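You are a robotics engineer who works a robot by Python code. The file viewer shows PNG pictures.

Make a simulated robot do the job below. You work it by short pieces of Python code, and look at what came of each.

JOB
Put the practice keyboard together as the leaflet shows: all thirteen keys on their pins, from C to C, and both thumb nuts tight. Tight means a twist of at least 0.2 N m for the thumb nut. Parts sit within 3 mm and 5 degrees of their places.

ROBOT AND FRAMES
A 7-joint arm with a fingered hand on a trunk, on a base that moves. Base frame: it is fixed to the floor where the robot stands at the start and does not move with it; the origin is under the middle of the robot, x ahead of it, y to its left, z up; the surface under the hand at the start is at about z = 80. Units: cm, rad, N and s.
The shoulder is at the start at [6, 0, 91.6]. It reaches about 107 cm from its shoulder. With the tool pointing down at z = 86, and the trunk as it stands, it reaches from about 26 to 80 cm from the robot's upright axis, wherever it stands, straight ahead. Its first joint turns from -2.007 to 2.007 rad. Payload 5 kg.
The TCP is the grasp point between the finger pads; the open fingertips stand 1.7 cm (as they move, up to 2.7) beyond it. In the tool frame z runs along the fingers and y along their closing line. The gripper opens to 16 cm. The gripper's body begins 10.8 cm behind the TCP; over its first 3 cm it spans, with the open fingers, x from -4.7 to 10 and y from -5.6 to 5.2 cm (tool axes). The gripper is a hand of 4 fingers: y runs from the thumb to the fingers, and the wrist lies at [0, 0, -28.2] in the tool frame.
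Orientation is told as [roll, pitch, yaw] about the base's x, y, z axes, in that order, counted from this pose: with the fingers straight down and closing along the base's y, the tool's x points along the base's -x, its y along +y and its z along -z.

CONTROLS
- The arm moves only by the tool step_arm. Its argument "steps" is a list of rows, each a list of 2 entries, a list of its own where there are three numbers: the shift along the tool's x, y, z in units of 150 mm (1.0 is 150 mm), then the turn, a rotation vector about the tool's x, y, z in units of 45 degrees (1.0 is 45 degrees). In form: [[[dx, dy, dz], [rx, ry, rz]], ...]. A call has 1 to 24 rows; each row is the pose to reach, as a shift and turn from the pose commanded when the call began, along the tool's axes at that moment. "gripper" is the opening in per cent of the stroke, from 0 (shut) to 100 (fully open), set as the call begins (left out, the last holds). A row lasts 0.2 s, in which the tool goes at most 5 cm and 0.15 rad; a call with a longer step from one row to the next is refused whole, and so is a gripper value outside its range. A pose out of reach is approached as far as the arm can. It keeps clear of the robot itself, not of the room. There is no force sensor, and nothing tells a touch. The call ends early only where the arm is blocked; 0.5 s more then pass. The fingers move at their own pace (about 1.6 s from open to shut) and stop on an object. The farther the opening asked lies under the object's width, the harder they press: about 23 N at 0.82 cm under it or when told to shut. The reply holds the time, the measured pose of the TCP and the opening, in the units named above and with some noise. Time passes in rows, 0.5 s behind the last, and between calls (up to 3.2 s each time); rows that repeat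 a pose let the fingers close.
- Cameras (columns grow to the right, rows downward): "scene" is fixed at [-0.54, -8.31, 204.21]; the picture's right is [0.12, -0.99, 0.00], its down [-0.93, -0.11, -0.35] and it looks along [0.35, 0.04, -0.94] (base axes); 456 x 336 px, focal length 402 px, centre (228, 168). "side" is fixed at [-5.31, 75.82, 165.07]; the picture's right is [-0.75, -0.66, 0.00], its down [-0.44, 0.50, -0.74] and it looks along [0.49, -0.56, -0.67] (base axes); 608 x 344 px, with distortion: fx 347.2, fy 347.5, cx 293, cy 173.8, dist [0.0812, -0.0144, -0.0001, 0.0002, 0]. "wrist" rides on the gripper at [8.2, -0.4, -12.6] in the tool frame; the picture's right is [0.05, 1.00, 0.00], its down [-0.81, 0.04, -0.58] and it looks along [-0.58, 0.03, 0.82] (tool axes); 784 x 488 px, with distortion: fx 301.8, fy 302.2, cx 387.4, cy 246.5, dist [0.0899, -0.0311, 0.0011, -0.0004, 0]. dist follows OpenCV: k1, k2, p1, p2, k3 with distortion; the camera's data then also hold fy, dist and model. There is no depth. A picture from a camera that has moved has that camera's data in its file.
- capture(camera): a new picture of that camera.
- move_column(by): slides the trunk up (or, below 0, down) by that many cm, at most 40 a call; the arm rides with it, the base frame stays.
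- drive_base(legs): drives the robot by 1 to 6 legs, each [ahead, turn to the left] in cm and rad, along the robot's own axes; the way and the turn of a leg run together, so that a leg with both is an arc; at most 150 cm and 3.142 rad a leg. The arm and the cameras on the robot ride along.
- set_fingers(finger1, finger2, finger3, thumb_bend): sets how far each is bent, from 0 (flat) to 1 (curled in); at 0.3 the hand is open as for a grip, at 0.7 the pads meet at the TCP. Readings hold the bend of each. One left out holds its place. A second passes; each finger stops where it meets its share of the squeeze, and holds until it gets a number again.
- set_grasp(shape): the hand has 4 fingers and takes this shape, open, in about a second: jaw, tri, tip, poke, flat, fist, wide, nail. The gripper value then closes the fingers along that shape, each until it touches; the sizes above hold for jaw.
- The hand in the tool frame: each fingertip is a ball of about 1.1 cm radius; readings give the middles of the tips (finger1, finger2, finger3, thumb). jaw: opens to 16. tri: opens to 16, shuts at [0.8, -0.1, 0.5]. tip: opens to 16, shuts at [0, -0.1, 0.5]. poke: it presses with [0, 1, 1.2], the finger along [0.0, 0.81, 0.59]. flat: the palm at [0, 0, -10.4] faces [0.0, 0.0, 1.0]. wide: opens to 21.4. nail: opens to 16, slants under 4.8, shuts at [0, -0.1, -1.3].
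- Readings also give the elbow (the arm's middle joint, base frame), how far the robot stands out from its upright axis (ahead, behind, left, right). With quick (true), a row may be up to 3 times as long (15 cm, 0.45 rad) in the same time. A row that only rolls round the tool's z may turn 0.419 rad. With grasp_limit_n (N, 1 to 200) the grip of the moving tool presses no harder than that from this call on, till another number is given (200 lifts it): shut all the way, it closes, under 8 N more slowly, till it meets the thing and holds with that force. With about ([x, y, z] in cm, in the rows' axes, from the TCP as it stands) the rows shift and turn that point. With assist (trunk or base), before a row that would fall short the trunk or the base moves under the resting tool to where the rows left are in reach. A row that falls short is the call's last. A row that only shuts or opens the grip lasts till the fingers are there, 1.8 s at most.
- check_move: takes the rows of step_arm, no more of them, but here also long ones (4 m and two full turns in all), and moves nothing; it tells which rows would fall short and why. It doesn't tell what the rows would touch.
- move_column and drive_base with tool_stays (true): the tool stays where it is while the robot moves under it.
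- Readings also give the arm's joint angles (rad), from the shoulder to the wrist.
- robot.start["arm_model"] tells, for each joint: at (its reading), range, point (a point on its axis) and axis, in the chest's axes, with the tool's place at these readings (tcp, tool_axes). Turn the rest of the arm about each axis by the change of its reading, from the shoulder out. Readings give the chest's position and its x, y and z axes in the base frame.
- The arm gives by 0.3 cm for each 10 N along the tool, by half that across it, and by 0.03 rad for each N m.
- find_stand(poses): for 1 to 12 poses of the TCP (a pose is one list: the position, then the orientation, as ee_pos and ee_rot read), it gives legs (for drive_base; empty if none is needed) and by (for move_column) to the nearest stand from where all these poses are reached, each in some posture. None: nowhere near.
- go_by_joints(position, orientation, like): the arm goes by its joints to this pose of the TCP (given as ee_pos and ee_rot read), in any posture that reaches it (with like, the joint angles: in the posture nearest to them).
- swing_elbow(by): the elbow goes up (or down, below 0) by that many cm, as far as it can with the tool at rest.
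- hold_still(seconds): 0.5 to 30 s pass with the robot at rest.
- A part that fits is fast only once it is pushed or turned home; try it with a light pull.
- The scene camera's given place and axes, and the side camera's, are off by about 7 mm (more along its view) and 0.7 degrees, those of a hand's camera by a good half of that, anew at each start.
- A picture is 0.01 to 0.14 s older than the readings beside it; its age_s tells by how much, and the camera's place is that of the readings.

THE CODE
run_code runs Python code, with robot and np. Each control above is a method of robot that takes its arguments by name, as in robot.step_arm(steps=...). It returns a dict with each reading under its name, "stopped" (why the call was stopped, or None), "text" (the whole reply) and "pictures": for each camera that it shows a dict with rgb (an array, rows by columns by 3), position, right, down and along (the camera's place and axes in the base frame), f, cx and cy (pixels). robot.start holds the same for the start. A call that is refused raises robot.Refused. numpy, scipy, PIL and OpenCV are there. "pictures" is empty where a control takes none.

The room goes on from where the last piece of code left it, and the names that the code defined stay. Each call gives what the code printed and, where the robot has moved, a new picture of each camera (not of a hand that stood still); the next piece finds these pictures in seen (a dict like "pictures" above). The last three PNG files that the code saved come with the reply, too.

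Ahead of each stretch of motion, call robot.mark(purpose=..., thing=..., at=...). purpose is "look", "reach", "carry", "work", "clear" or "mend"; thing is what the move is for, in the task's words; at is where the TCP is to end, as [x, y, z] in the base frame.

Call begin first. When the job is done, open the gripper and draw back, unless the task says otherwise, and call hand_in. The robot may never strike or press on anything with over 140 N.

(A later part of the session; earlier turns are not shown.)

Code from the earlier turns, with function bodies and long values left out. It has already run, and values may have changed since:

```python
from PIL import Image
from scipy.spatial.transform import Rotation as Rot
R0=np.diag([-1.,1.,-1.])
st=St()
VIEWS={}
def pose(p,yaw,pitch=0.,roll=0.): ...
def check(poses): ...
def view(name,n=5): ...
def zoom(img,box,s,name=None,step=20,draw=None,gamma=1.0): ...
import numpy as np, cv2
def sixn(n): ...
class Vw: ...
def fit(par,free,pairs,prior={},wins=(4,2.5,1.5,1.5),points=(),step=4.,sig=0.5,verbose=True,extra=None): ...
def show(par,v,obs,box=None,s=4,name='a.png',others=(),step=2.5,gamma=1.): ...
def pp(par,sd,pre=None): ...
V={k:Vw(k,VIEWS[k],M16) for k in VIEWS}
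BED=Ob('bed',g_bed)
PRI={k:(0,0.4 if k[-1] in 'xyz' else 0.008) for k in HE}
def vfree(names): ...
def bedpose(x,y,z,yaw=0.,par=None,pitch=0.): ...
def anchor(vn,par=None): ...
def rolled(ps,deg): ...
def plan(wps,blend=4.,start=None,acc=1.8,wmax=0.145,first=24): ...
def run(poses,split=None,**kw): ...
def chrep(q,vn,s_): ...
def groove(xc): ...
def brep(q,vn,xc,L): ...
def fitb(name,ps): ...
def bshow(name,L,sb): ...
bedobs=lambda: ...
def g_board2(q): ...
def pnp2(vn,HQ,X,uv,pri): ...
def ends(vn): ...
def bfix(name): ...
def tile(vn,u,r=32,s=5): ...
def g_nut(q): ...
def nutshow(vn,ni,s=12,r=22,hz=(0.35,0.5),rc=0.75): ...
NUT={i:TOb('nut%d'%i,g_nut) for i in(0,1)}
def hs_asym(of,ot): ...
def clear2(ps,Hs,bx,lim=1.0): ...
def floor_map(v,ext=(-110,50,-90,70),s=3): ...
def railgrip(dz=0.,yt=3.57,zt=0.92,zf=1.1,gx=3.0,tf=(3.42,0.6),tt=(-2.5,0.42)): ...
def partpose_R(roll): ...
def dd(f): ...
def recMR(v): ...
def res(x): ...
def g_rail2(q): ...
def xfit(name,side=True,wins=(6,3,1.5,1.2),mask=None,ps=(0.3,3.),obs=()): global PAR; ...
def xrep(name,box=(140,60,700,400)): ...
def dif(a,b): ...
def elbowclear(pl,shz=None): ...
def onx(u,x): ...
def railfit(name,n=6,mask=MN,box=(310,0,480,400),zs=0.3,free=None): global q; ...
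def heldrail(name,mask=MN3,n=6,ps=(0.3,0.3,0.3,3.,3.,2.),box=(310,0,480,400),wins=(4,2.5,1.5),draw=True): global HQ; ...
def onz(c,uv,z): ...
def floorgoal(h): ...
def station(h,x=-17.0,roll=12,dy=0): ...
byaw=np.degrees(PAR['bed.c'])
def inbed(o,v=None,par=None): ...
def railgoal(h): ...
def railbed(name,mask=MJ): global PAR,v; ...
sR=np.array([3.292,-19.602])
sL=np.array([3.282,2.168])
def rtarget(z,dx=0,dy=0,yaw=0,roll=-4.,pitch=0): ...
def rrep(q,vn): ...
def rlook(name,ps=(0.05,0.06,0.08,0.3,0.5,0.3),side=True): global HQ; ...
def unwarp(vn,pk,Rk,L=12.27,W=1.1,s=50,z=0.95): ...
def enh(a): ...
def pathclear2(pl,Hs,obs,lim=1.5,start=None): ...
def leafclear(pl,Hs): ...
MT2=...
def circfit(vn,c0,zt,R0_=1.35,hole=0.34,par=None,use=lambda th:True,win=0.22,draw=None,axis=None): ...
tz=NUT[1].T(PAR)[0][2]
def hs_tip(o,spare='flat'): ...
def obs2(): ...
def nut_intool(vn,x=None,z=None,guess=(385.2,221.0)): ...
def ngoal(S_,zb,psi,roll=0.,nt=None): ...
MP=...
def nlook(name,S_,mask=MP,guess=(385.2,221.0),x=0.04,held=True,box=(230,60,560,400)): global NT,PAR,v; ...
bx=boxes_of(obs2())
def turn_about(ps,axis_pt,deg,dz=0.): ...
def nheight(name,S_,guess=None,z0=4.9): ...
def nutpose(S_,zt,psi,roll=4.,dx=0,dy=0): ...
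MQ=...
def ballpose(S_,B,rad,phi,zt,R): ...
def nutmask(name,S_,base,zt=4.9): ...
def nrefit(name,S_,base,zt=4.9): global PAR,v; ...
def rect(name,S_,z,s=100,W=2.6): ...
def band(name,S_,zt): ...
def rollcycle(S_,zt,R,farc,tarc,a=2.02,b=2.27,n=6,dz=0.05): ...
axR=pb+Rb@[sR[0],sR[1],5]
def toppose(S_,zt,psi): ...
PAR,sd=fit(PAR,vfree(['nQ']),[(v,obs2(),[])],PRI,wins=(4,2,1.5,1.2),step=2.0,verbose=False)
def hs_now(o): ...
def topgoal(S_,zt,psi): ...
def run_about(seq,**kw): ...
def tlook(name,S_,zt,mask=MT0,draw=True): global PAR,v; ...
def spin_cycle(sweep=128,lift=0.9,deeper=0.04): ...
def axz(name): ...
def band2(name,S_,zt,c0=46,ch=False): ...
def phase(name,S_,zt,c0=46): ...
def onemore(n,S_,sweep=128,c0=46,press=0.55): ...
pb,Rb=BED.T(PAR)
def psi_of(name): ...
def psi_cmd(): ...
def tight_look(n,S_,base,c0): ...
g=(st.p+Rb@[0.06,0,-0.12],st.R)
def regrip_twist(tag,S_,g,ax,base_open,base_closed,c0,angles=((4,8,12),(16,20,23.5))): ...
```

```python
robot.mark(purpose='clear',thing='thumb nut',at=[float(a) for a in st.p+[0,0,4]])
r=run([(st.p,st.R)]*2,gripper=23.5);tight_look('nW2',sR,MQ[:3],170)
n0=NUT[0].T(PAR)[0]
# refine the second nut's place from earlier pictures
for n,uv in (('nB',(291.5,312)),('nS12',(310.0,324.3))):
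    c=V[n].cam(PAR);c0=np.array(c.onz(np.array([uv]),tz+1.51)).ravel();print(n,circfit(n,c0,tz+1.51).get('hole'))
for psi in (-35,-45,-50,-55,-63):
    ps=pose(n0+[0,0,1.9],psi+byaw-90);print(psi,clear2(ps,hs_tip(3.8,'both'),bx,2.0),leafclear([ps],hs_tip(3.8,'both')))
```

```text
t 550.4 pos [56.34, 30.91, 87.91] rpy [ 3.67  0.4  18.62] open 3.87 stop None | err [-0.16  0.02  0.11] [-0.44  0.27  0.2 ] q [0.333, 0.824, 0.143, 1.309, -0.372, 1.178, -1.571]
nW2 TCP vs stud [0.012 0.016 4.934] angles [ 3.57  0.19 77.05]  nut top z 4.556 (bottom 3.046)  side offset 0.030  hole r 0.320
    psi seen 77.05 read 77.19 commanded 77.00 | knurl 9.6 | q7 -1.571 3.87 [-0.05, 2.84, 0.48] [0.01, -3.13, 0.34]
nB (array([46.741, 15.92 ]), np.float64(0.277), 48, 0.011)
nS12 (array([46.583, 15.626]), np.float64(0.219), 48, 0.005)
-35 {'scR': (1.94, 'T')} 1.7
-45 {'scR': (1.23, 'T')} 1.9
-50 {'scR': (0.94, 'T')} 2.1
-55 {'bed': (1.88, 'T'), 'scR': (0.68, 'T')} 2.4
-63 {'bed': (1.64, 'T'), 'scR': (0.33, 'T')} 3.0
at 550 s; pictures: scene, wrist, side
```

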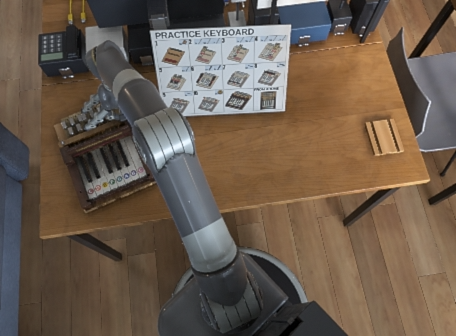

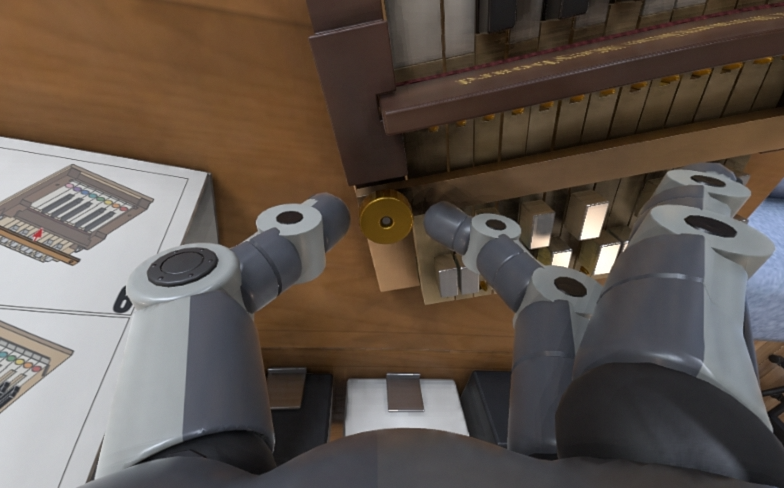

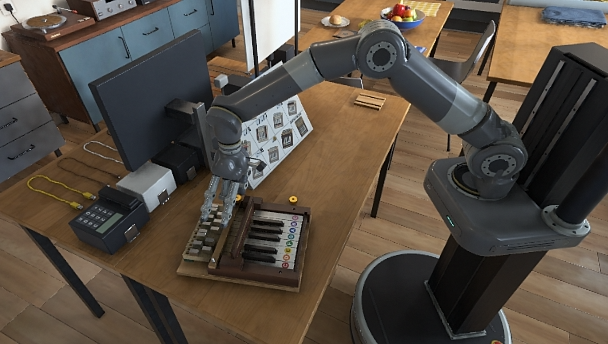

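```python
PAR['nut0.x'],PAR['nut0.y']=46.74,15.9;n0=NUT[0].T(PAR)[0];PS0=-45
anchor('nW2')
def bp(x,y,z,psi,roll=0): return rolled(pose(bedpose(x,y,z)[0],psi+byaw-90),roll)
x0,y0,_=inbed(NUT[0])[0]
wps=[(st.p+[0,0,4.6],st.R,2.0),bp(-5,-22.5,10.5,35),bp(x0-1.2,y0-0.3,7.5,-38),(*bp(x0,y0,2.2,PS0),2.0)]
pl=plan(wps,blend=1.5)
print(len(pl),pathclear2(pl,hs_tip(3.8,'flat'),obs2()),leafclear(pl,hs_tip(3.8,'flat')))
rr=check(pl)
if 'every row' in rr['text'] and leafclear(pl,hs_tip(3.8,'flat'))>2.0 and min([a[0] for a in pathclear2(pl,hs_tip(3.8,'flat'),obs2()).values()]+[9])>0.25:
    robot.mark(purpose='reach',thing='thumb nut',at=[float(a) for a in n0+[0,0,1.9]])
    r=run(pl);print(r['fingertips'],r['opening'])
    view('mA',8);V['mA']=Vw('mA',VIEWS['mA'],MT2);v=V['mA']
    PAR,sd=fit(PAR,vfree(['mA']),[(v,obs2(),[])],PRI,wins=(6,3,1.5),verbose=False);pp(PAR,sd,'mA')
    print(circfit('mA',n0,tz+1.51))
    show(PAR,v,[NUT[0]]+obs2(),(100,0,540,400),3,'a.png')
```

```text
anchor shift [-0.065  0.031  0.106] rot [-0.47  0.05  0.05]
20 {'scR': (1.11, 'T', 0), 'xr': (1.06, '2', 0)} 3.5
20 rows; check: every row is in reach
fingertips at the last pose, as now bent (base frame): [[59.3, 16.0, 86.3], [49.6, 15.2, 84.5], [58.1, 10.1, 86.6], [43.7, 16.7, 84.7]]
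t 554.8 pos [46.71, 15.89, 85.2] rpy [ 0.0000e+00 -6.0000e-02 -1.0365e+02] open 3.87 stop None | err [-0.03 -0.01  0.03] [-0.06  0.01 -0.08] q [0.056, 0.545, -0.347, 1.944, 0.066, 0.813, 0.311]
[[2.98, 12.45, -1.49], [-0.05, 2.84, 0.48], [-3.04, 12.44, -1.57], [0.01, -3.13, 0.34]] 3.87
mA~x=-0.039(0.014) mA~y=-0.053(0.007) mA~z=0.314(0.014) mA~a=-0.198(0.095) mA~b=-0.247(0.080) mA~c=-0.034(0.044)
{'hole': (array([46.69 , 15.651]), np.float64(0.308), 48, 0.004), 'rim': (array([46.72, 15.65]), np.float64(1.275), 27, 0.007)}
at 555 s; pictures: scene, wrist, side, a.png
```

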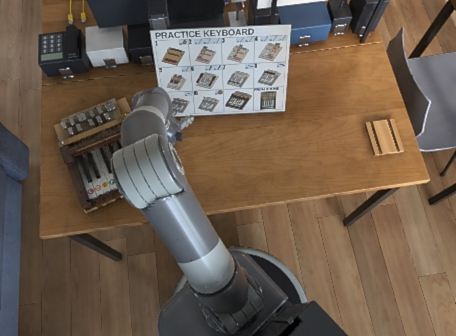

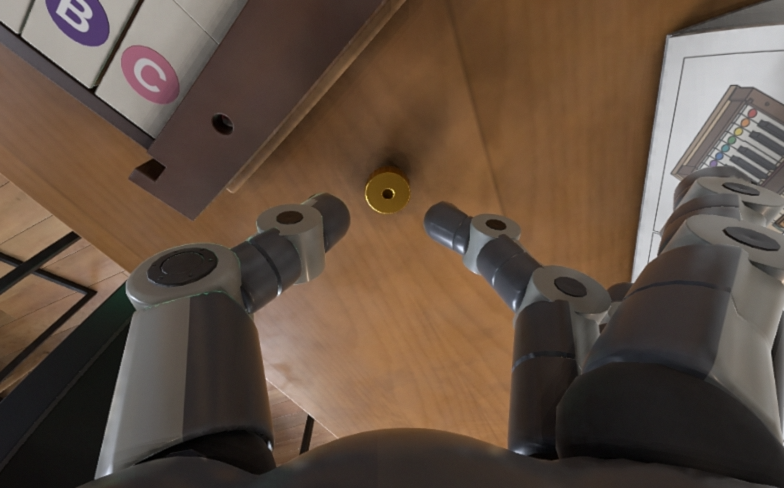

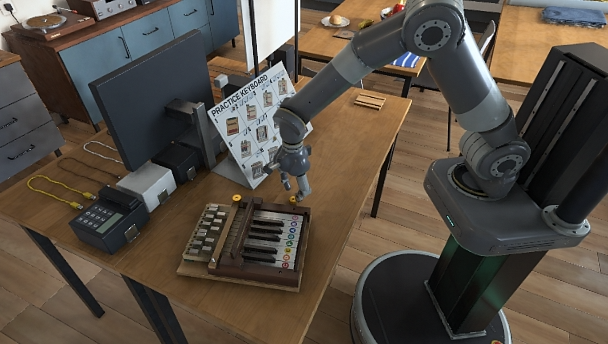

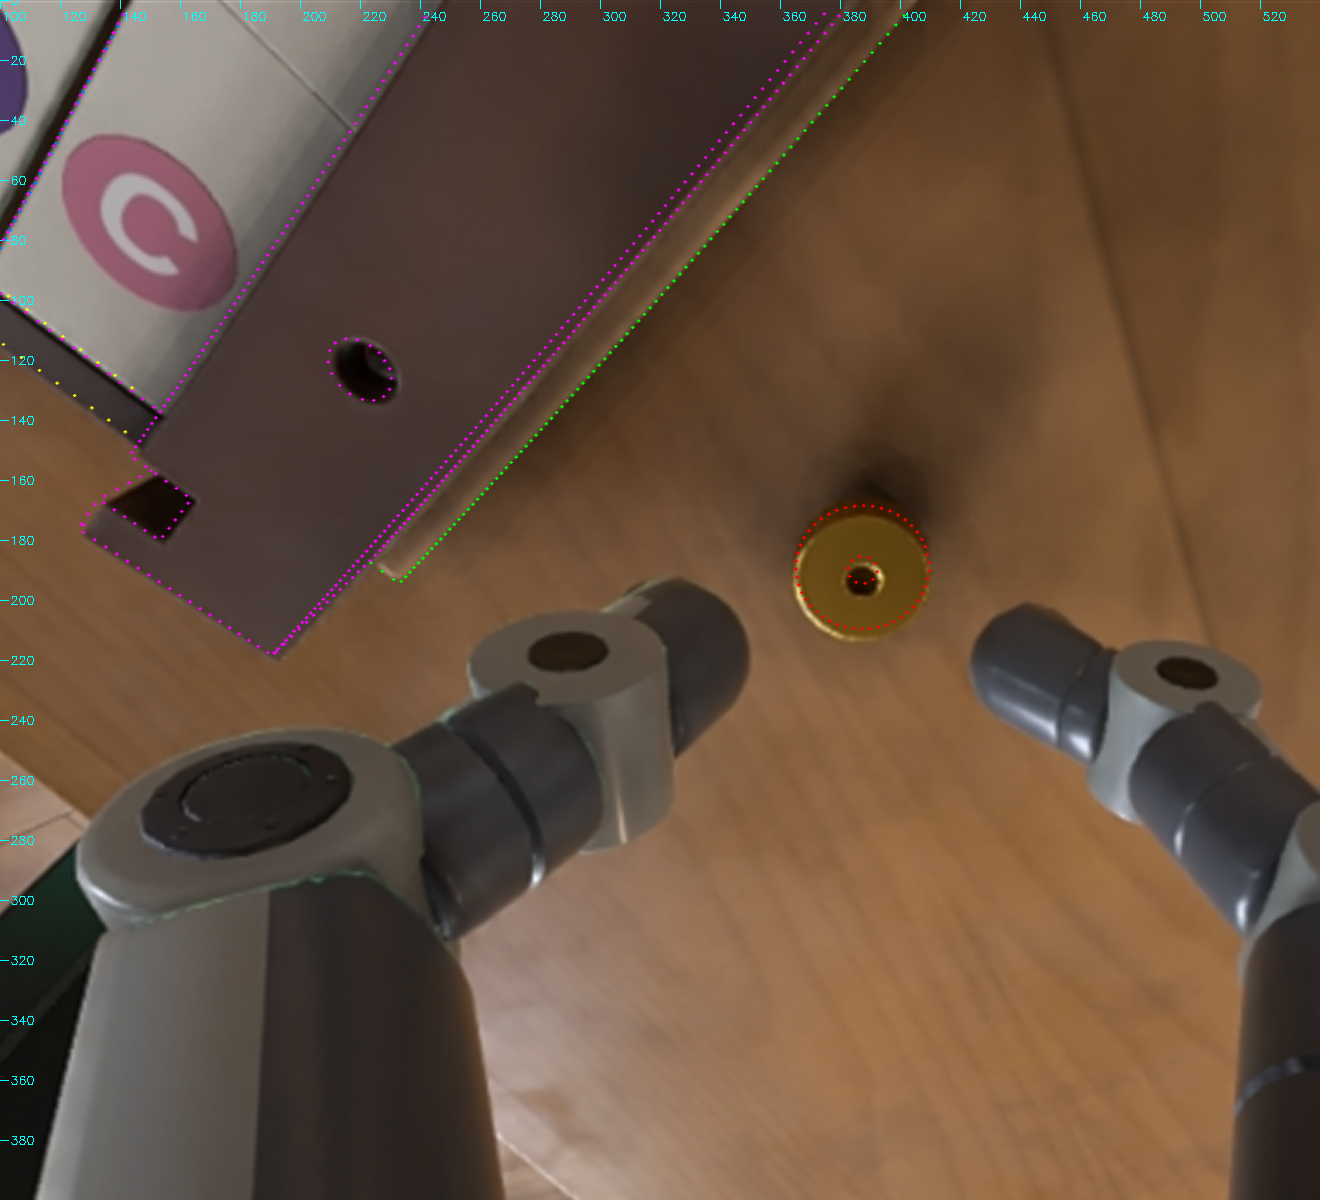

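```python
for k in sixn('mA~'): PAR[k]=0.
ob_=[o for o in obs2() if o.name!='bed']
PAR,sd=fit(PAR,vfree(['mA']),[(v,ob_,[])],PRI,wins=(4,2.5,1.5),step=2.0);pp(PAR,sd,'mA')
o=circfit('mA',np.r_[46.69,15.7,0],tz+1.51);print(o)
ph,Rh=v.hand(PAR);print(ph,'nut top in tool',Rh.T@(np.r_[o['hole'][0],tz+1.51]-ph))
PAR['nut0.x'],PAR['nut0.y']=o['hole'][0]
show(PAR,v,[NUT[0]]+obs2(),(100,0,460,260),3.5,'a.png')
```

```text
mA/sA n=11 med 0.12 in0.5 0.82;  mA/sB n=62 med 0.57 in0.5 0.47;  mA/sC2 n=60 med 0.14 in0.5 0.93;  mA/scR n=400 med 0.25 in0.5 0.83;  mA/sslip n=52 med 0.57 in0.5 0.44;
mA~x=-0.255(0.012) mA~y=-0.046(0.005) mA~z=0.060(0.027) mA~a=-0.348(0.081) mA~b=-0.256(0.078) mA~c=-0.063(0.037)
{'hole': (array([46.495, 15.771]), np.float64(0.303), 48, 0.007), 'rim': (array([46.526, 15.769]), np.float64(1.257), 27, 0.007)}
[46.43187263 15.89786979 85.23401625] nut top in tool [-0.08740898  0.07350621  3.74528106]
at 555 s; pictures: a.png
```

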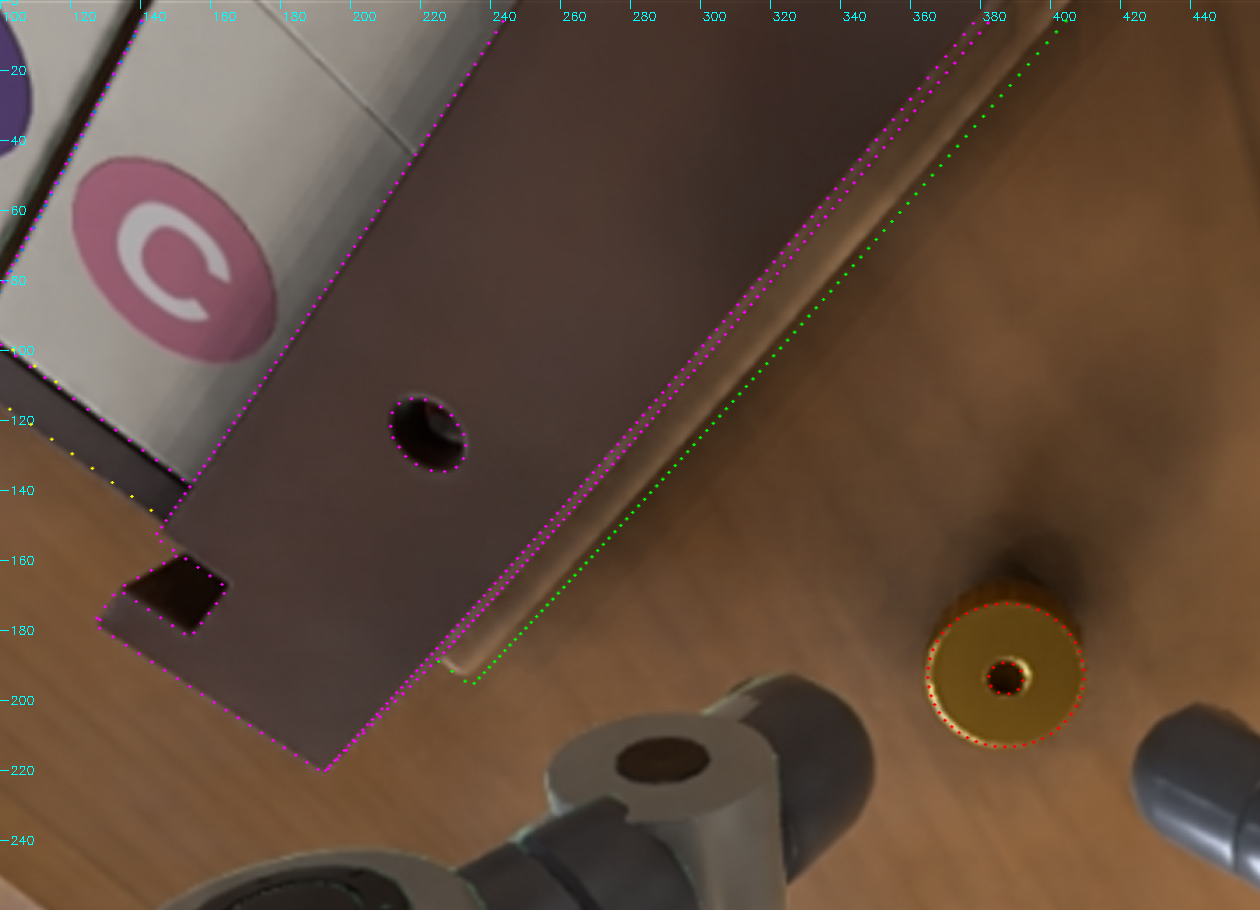

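```python
anchor('mA');n0=NUT[0].T(PAR)[0]
g=(n0+[0,0,1.94],st.R)
r=run(plan([(*g,0.9)],blend=0));print(r['fingertips'],r['opening'])
view('mB',8);V['mB']=Vw('mB',VIEWS['mB'],MT2);v=V['mB']
PAR,sd=fit(PAR,vfree(['mB']),[(v,ob_,[])],PRI,wins=(4,2.5,1.5),step=2.0,verbose=False);pp(PAR,sd,'mB')
o=circfit('mB',n0,tz+1.51);print(o)
ph,Rh=v.hand(PAR);print(ph,'nut top in tool',Rh.T@(np.r_[o['hole'][0],tz+1.51]-ph),v.cam(PAR).proj(np.r_[o['hole'][0],tz+1.51][None]))
show(PAR,v,[NUT[0]]+obs2(),(100,0,460,260),3.5,'a.png')
```

```text
anchor shift [-0.308 -0.003  0.06 ] rot [-0.38 -0.19 -0.1 ]
t 556.4 pos [46.88, 15.88, 81.87] rpy [ 6.0000e-02  6.0000e-02 -1.0359e+02] open 3.87 stop None | err [ 0.39  0.11 -0.05] [0.42 0.12 0.08] q [0.08, 0.609, -0.319, 1.95, 0.122, 0.733, 0.304]
[[2.98, 12.45, -1.49], [-0.05, 2.84, 0.48], [-3.04, 12.44, -1.57], [0.01, -3.13, 0.34]] 3.87
mB~x=-0.063(0.017) mB~y=-0.024(0.007) mB~z=-0.016(0.018) mB~a=0.025(0.090) mB~b=0.003(0.072) mB~c=0.115(0.059)
{'hole': (array([46.714, 15.651]), np.float64(0.304), 48, 0.0), 'rim': (array([46.735, 15.649]), np.float64(1.263), 26, 0.005)}
[46.75143352 15.86777186 81.87231698] nut top in tool [-0.21994522  0.01427509  0.38239593] [[386.14399972 225.33450692]]
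at 556 s; pictures: scene, wrist, side, a.png
```

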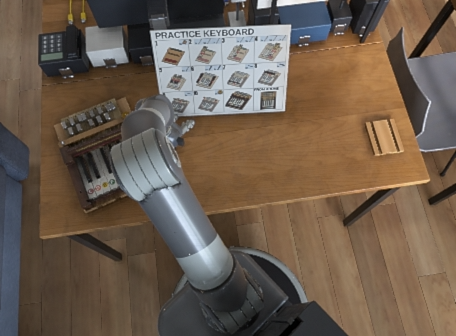

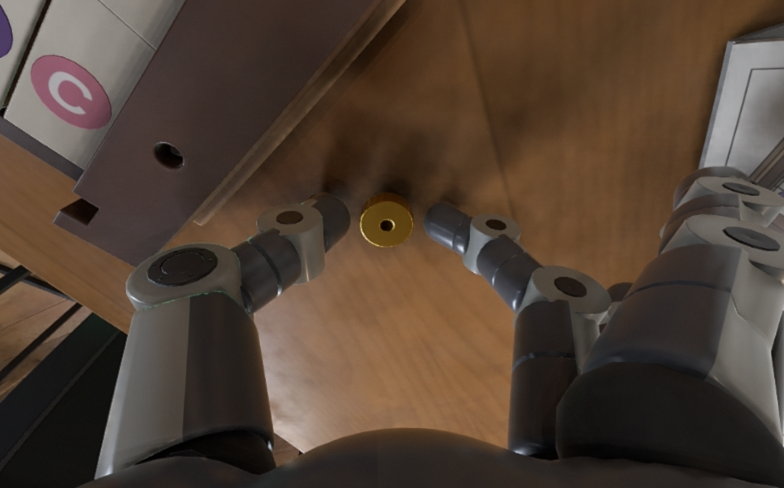

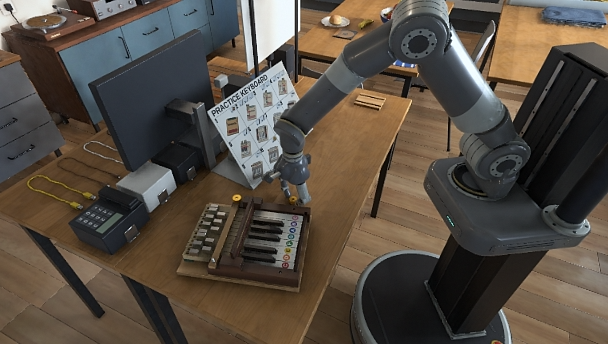

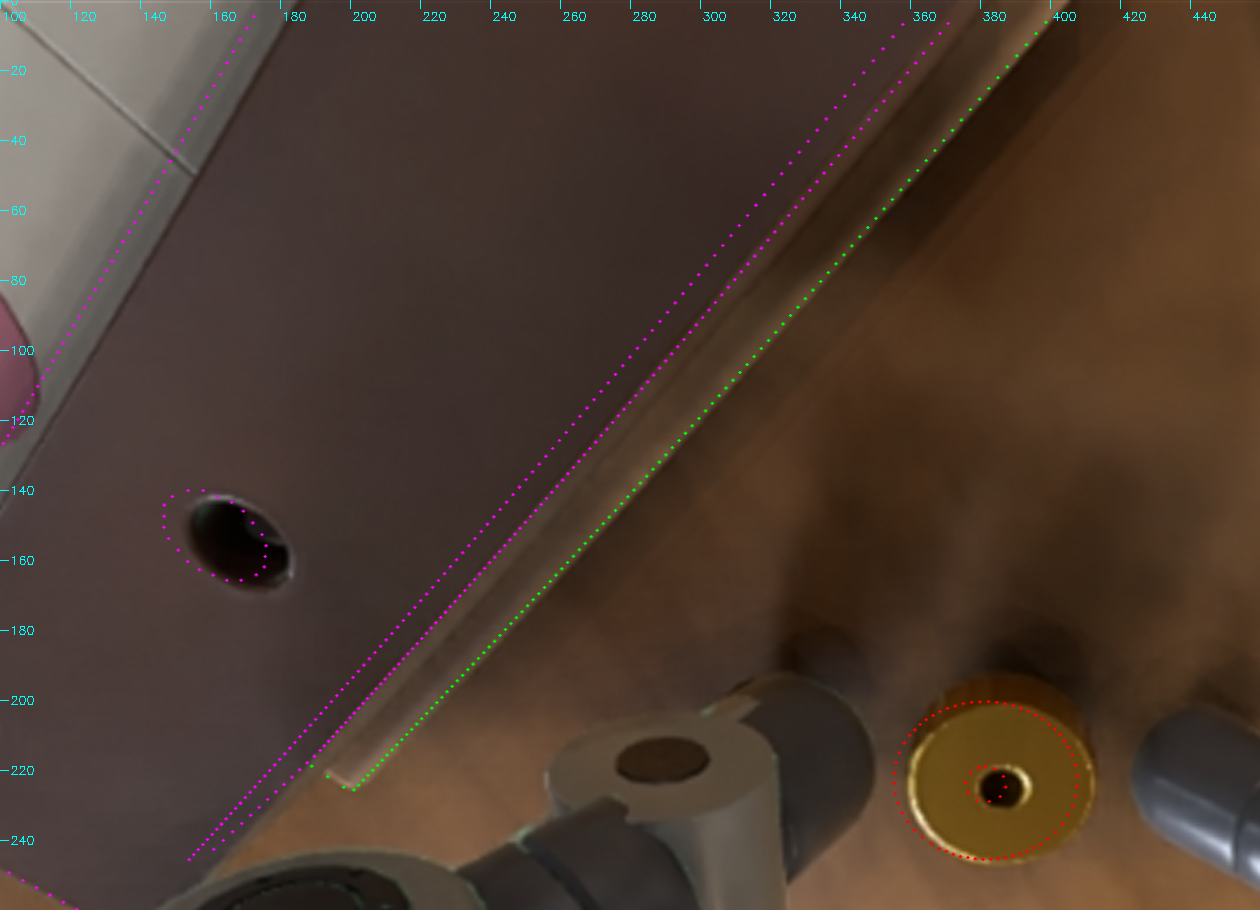

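```python
g=(st.p+st.R@[-0.24,0.0,-0.05],st.R)
r=run([g,g])
view('mC',6);V['mC']=Vw('mC',VIEWS['mC'],MT2);v=V['mC']
for k in sixn('mC~'): PAR[k]=PAR[k.replace('mC','mB')]
o=circfit('mC',np.r_[46.71,15.65,0],tz+1.51);ph,Rh=v.hand(PAR);t=Rh.T@(np.r_[o['hole'][0],tz+1.51]-ph);print('nut top in tool',t,v.cam(PAR).proj(np.r_[o['hole'][0],tz+1.51][None]))
if abs(t[0])<0.12 and abs(t[1])<0.25 and t[2]<0.55:
    r=run([g]*3,gripper=12,grasp_limit_n=8);print(r['fingertips'],r['opening'])
    view('mD',6);V['mD']=Vw('mD',VIEWS['mD'],MP);print(V['mD'].hand(PAR)[0],nut_intool('mD',x=float(t[0])))
    zoom(VIEWS['mD']['rgb'],(300,160,480,280),6,'a.png',10,gamma=0.8)
```

```text
t 557.3 pos [46.68, 15.69, 81.88] rpy [ 6.0000e-02  6.0000e-02 -1.0359e+02] open 3.9 stop None | err [ 0.24  0.15 -0.09] [0.42 0.12 0.08] q [0.084, 0.606, -0.319, 1.953, 0.124, 0.73, 0.3]
nut top in tool [ 0.11999297 -0.01214192  0.3429453 ] [[385.98873893 219.91737299]]
t 559.2 pos [46.67, 15.71, 81.86] rpy [ 6.0000e-02  6.0000e-02 -1.0359e+02] open 2.52 stop None | err [ 0.23  0.17 -0.11] [0.42 0.12 0.08] q [0.084, 0.607, -0.319, 1.953, 0.122, 0.73, 0.3]
[[2.94, 10.3, 0.09], [0.11, 2.03, 0.55], [-3.05, 10.2, -0.04], [-0.02, -2.48, 0.31]] 2.52
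[46.73894765 15.71745934 81.83195318] (array([ 0.11999297, -0.0961406 ,  0.16022605]), array([384.29214953, 221.72574154]), np.float64(0.3092360730298345))
at 559 s; pictures: scene, wrist, side, a.png
```

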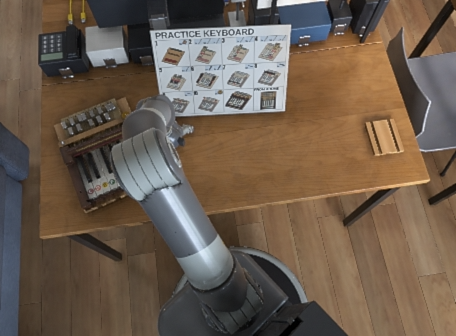

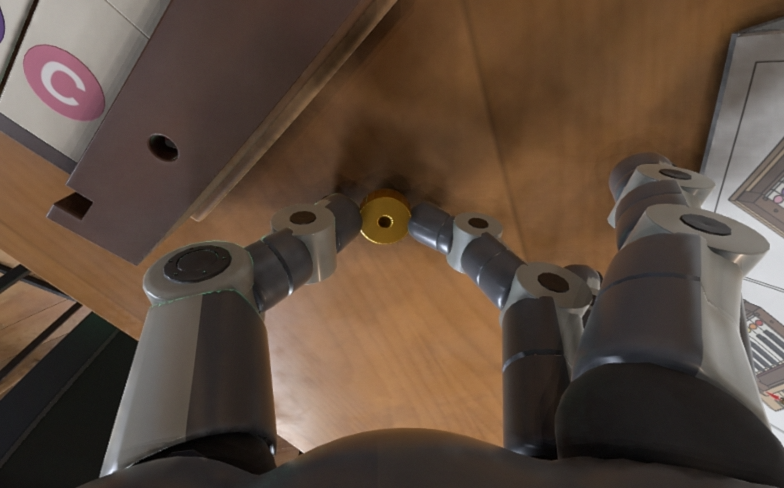

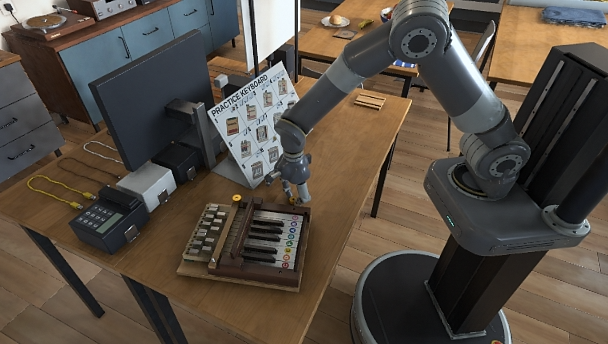

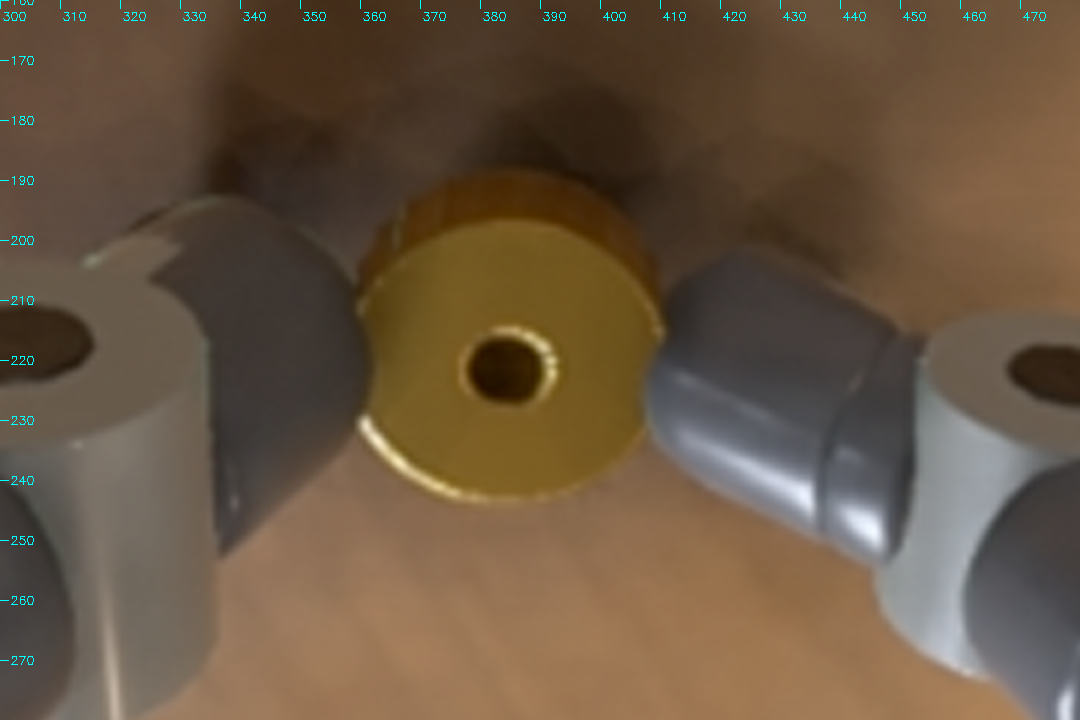

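```python
for k in sixn('mD~'): PAR[k]=PAR[k.replace('mD','mB')]
st.p,st.R=V['mD'].hand(PAR)
NT=nut_intool('mD',x=0.03)[0];print(NT)
g=ngoal(sL,4.95,-63)
robot.mark(purpose='carry',thing='thumb nut',at=[float(a) for a in g[0]])
wps=[(st.p+[0,0,2.0],st.R,1.0),(st.p+[-0.3,0.3,8.5],st.R),bp(-8,-19,10.8,-52),(g[0]+[0,0,4.0],g[1]),(*g,1.1)]
pl=plan(wps,blend=1.8)
pc=pathclear2(pl,hs_tip(2.6,'drift'),obs2());print(len(pl),pc,leafclear(pl,hs_tip(2.6,'drift')))
rr=check(pl)
if 'every row' in rr['text'] and min([a[0] for a in pc.values()]+[9])>0.5:
    r=run(pl);print(r['fingertips'],r['opening'])
    nlook('mE',sL,x=0.03,guess=(384.3,221.7))
```

```text
[ 0.03       -0.0919217   0.31163514]
16 {'scR': (1.42, 'T', 0), 'scL': (0.92, 'T', 15)} 3.7
16 rows; check: every row is in reach
fingertips at the last pose, as now bent (base frame): [[55.8, 46.4, 89.7], [47.1, 48.2, 89.4], [52.5, 41.4, 89.8], [43.3, 50.6, 89.6]]
t 562.9 pos [45.4, 49.25, 90.01] rpy [-5.7000e-01 -6.0000e-02 -1.2175e+02] open 2.52 stop None | err [ 0.26 -0.15  0.26] [ 0.25  0.52 -0.18] q [-0.251, 0.991, -0.37, 0.979, -0.08, 1.45, 0.916]
[[3.0, 9.73, 0.27], [0.11, 2.03, 0.55], [-3.02, 9.45, 0.44], [-0.02, -2.48, 0.31]] 2.52
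mE~x=0.012(0.006) mE~y=-0.086(0.004) mE~z=-0.267(0.007) mE~a=-0.261(0.025) mE~b=0.025(0.040) mE~c=-0.034(0.018)
TCP in bed vs stud [ 0.228 -0.419  6.77 ] angles [ -0.43  -0.24 -63.17]
nut top in tool [ 0.03  -0.066  0.329] [384.82 221.56] 0.316 bottom vs stud [ 0.211 -0.338  4.931]
at 563 s; pictures: scene, wrist, side, a.png, b.png
```

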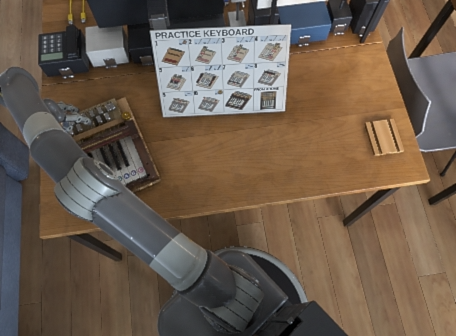

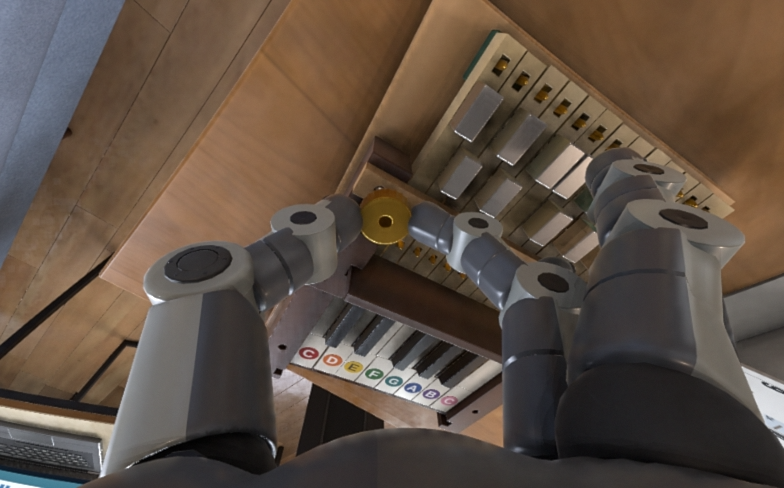

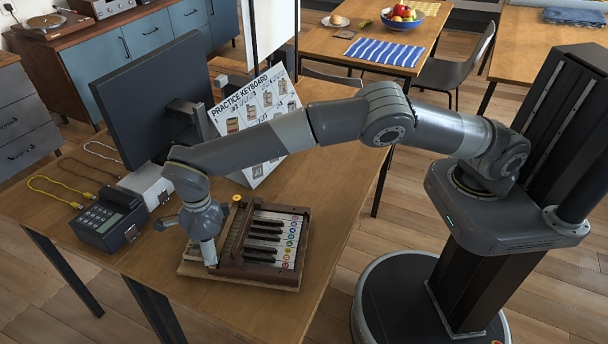

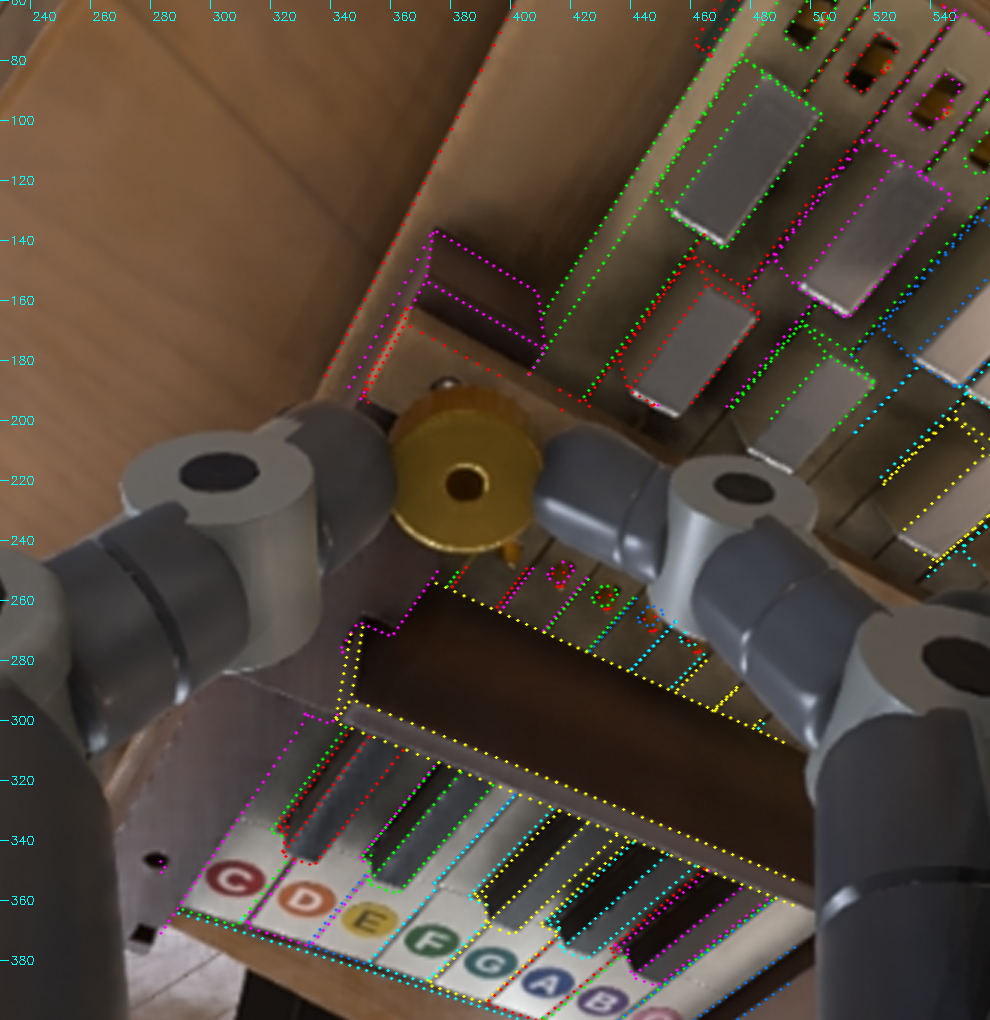

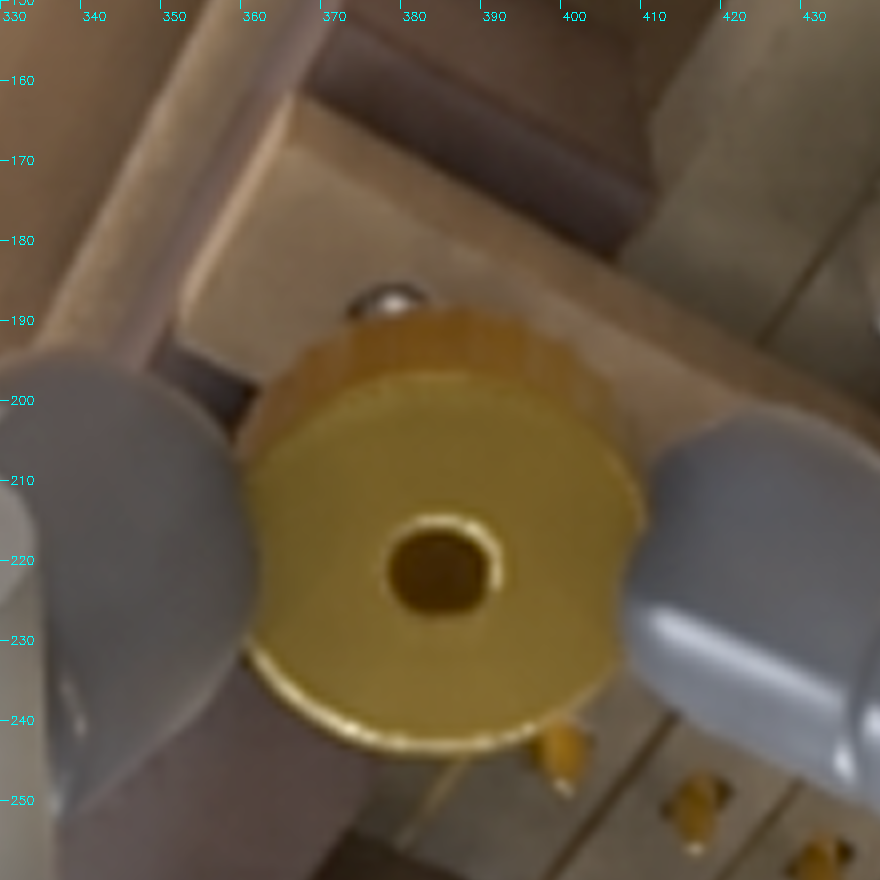

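```python
anchor('mE')
g=(st.p+Rb@[-0.211,0.338,-0.33],st.R)
r=run([((st.p+g[0])/2,st.R),g]);nlook('mF',sL,x=0.03,guess=(384.8,221.6))
```

```text
anchor shift [ 0.35  -0.165 -0.002] rot [ 0.02  0.49 -0.17]
t 563.8 pos [45.23, 49.38, 89.6] rpy [-4.6000e-01 -6.0000e-02 -1.2158e+02] open 2.32 stop None | err [ 0.1  -0.03  0.19] [ 0.17 -0.07  0.16] q [-0.257, 0.991, -0.368, 0.988, -0.075, 1.438, 0.925]
mF~x=-0.101(0.005) mF~y=-0.058(0.004) mF~z=-0.270(0.007) mF~a=-0.219(0.025) mF~b=0.008(0.038) mF~c=-0.065(0.018)
TCP in bed vs stud [-0.016 -0.089  6.396] angles [ -0.42  -0.19 -63.12]
nut top in tool [0.03  0.003 0.375] [386.19 221.15] 0.319 bottom vs stud [-0.    -0.068  4.511]
at 564 s; pictures: scene, wrist, side, a.png, b.png
```

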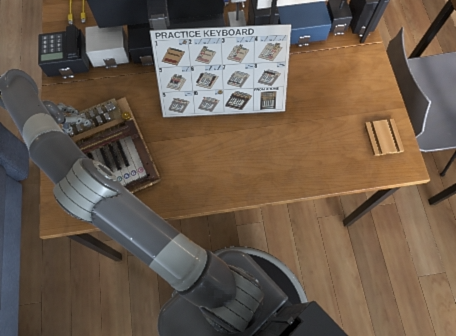

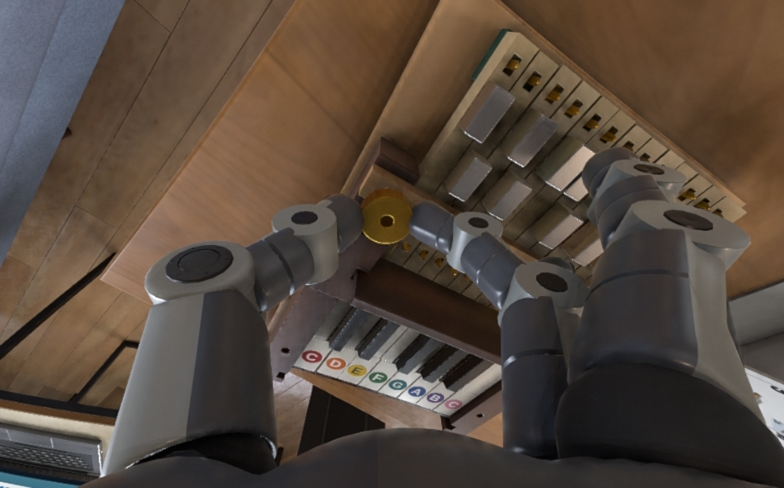

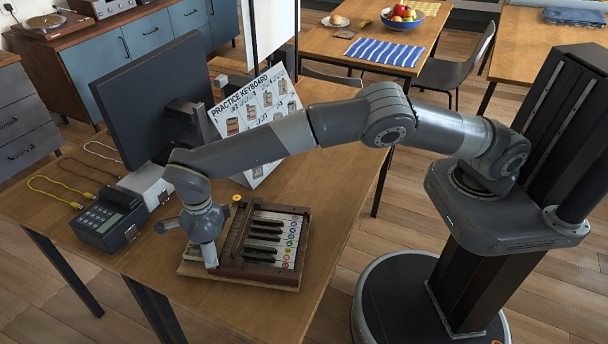

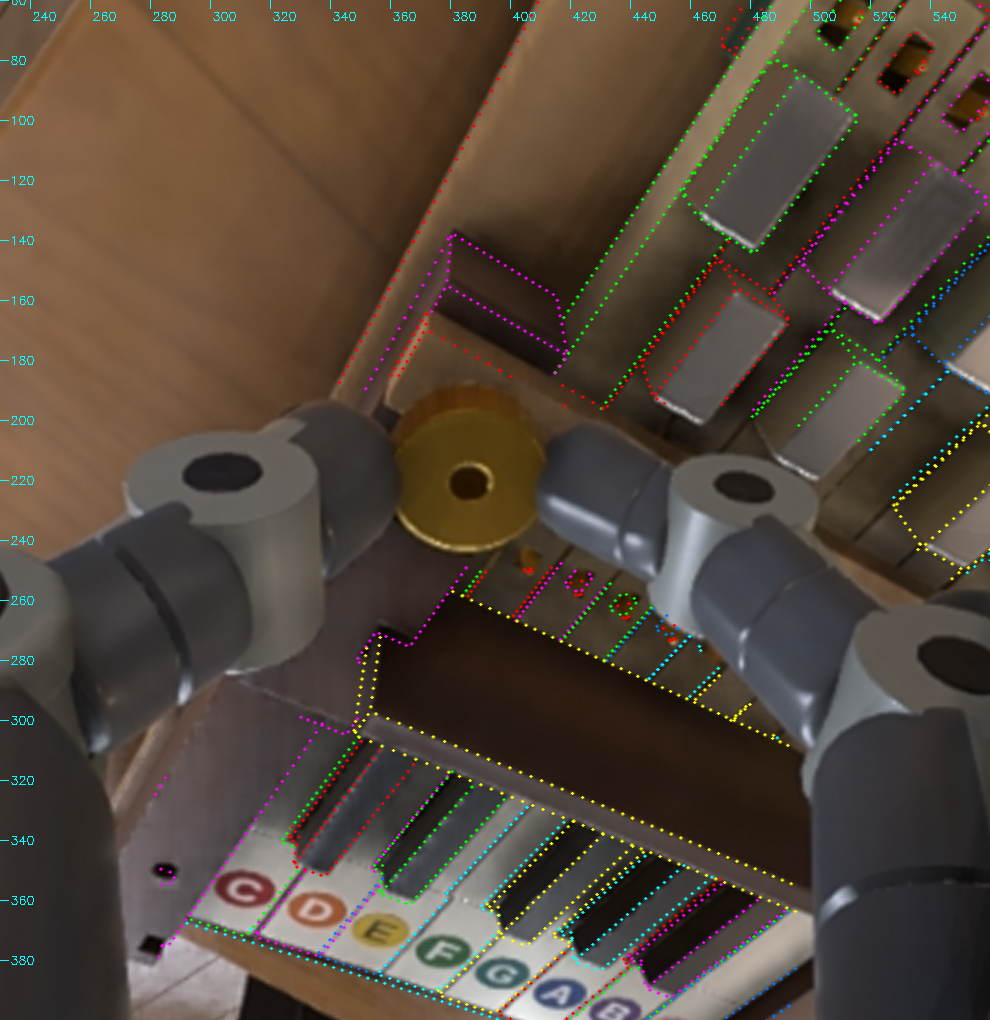

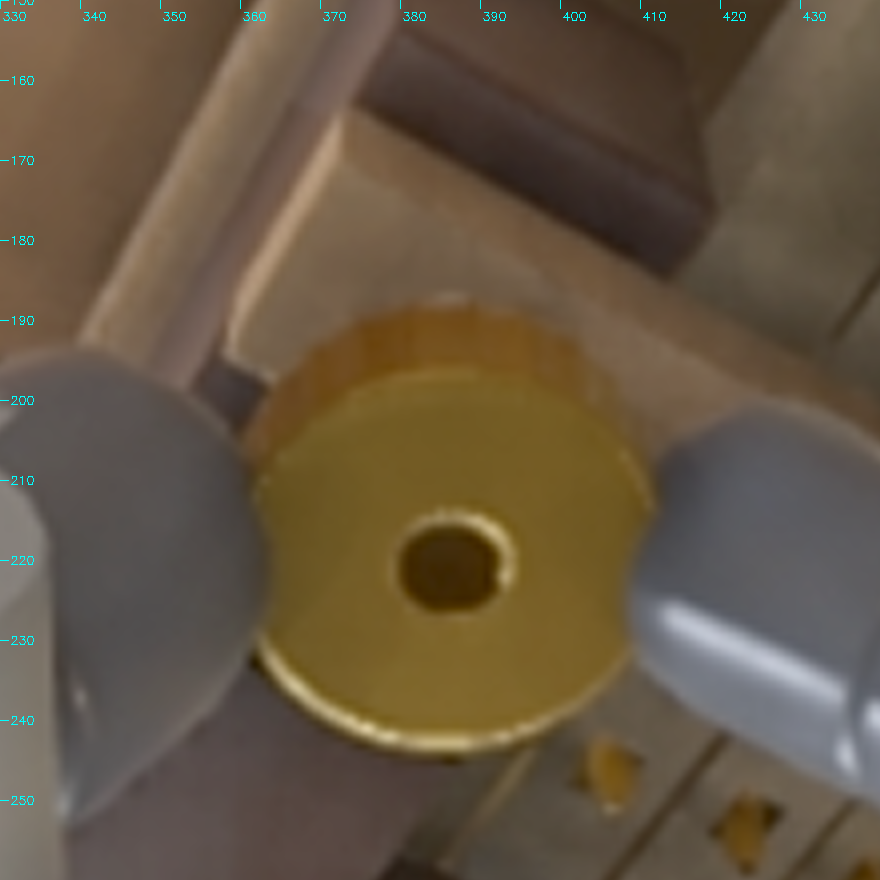

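```python
robot.mark(purpose='work',thing='thumb nut',at=[float(a) for a in bedpose(sL[0],sL[1],5.3)[0]])
p0=st.p.copy()
r=run([(p0+Rb@[0,0.06,-z],st.R) for z in (0.0,0.15,0.32,0.5)]);print(r['fingertips']);nlook('mG',sL,x=0.03,guess=(386.2,221.2))
```

```text
t 565.0 pos [45.01, 49.5, 89.01] rpy [-5.2000e-01  6.0000e-02 -1.2181e+02] open 2.22 stop None | err [-0.09  0.04  0.1 ] [ 0.3  -0.08 -0.07] q [-0.258, 0.998, -0.368, 0.991, -0.072, 1.428, 0.929]
[[3.07, 9.48, 0.5], [0.0, 2.08, 0.76], [-3.02, 9.45, 0.44], [0.0, -2.41, 0.35]]
mG~x=-0.030(0.005) mG~y=-0.153(0.004) mG~z=-0.125(0.007) mG~a=-0.174(0.024) mG~b=-0.110(0.038) mG~c=0.082(0.019)
TCP in bed vs stud [-0.069 -0.076  5.953] angles [ -0.28  -0.11 -63.07]
nut top in tool [0.03  0.022 0.397] [386.57 220.95] 0.323 bottom vs stud [-0.04  -0.075  4.045]
at 565 s; pictures: scene, wrist, side, a.png, b.png
```

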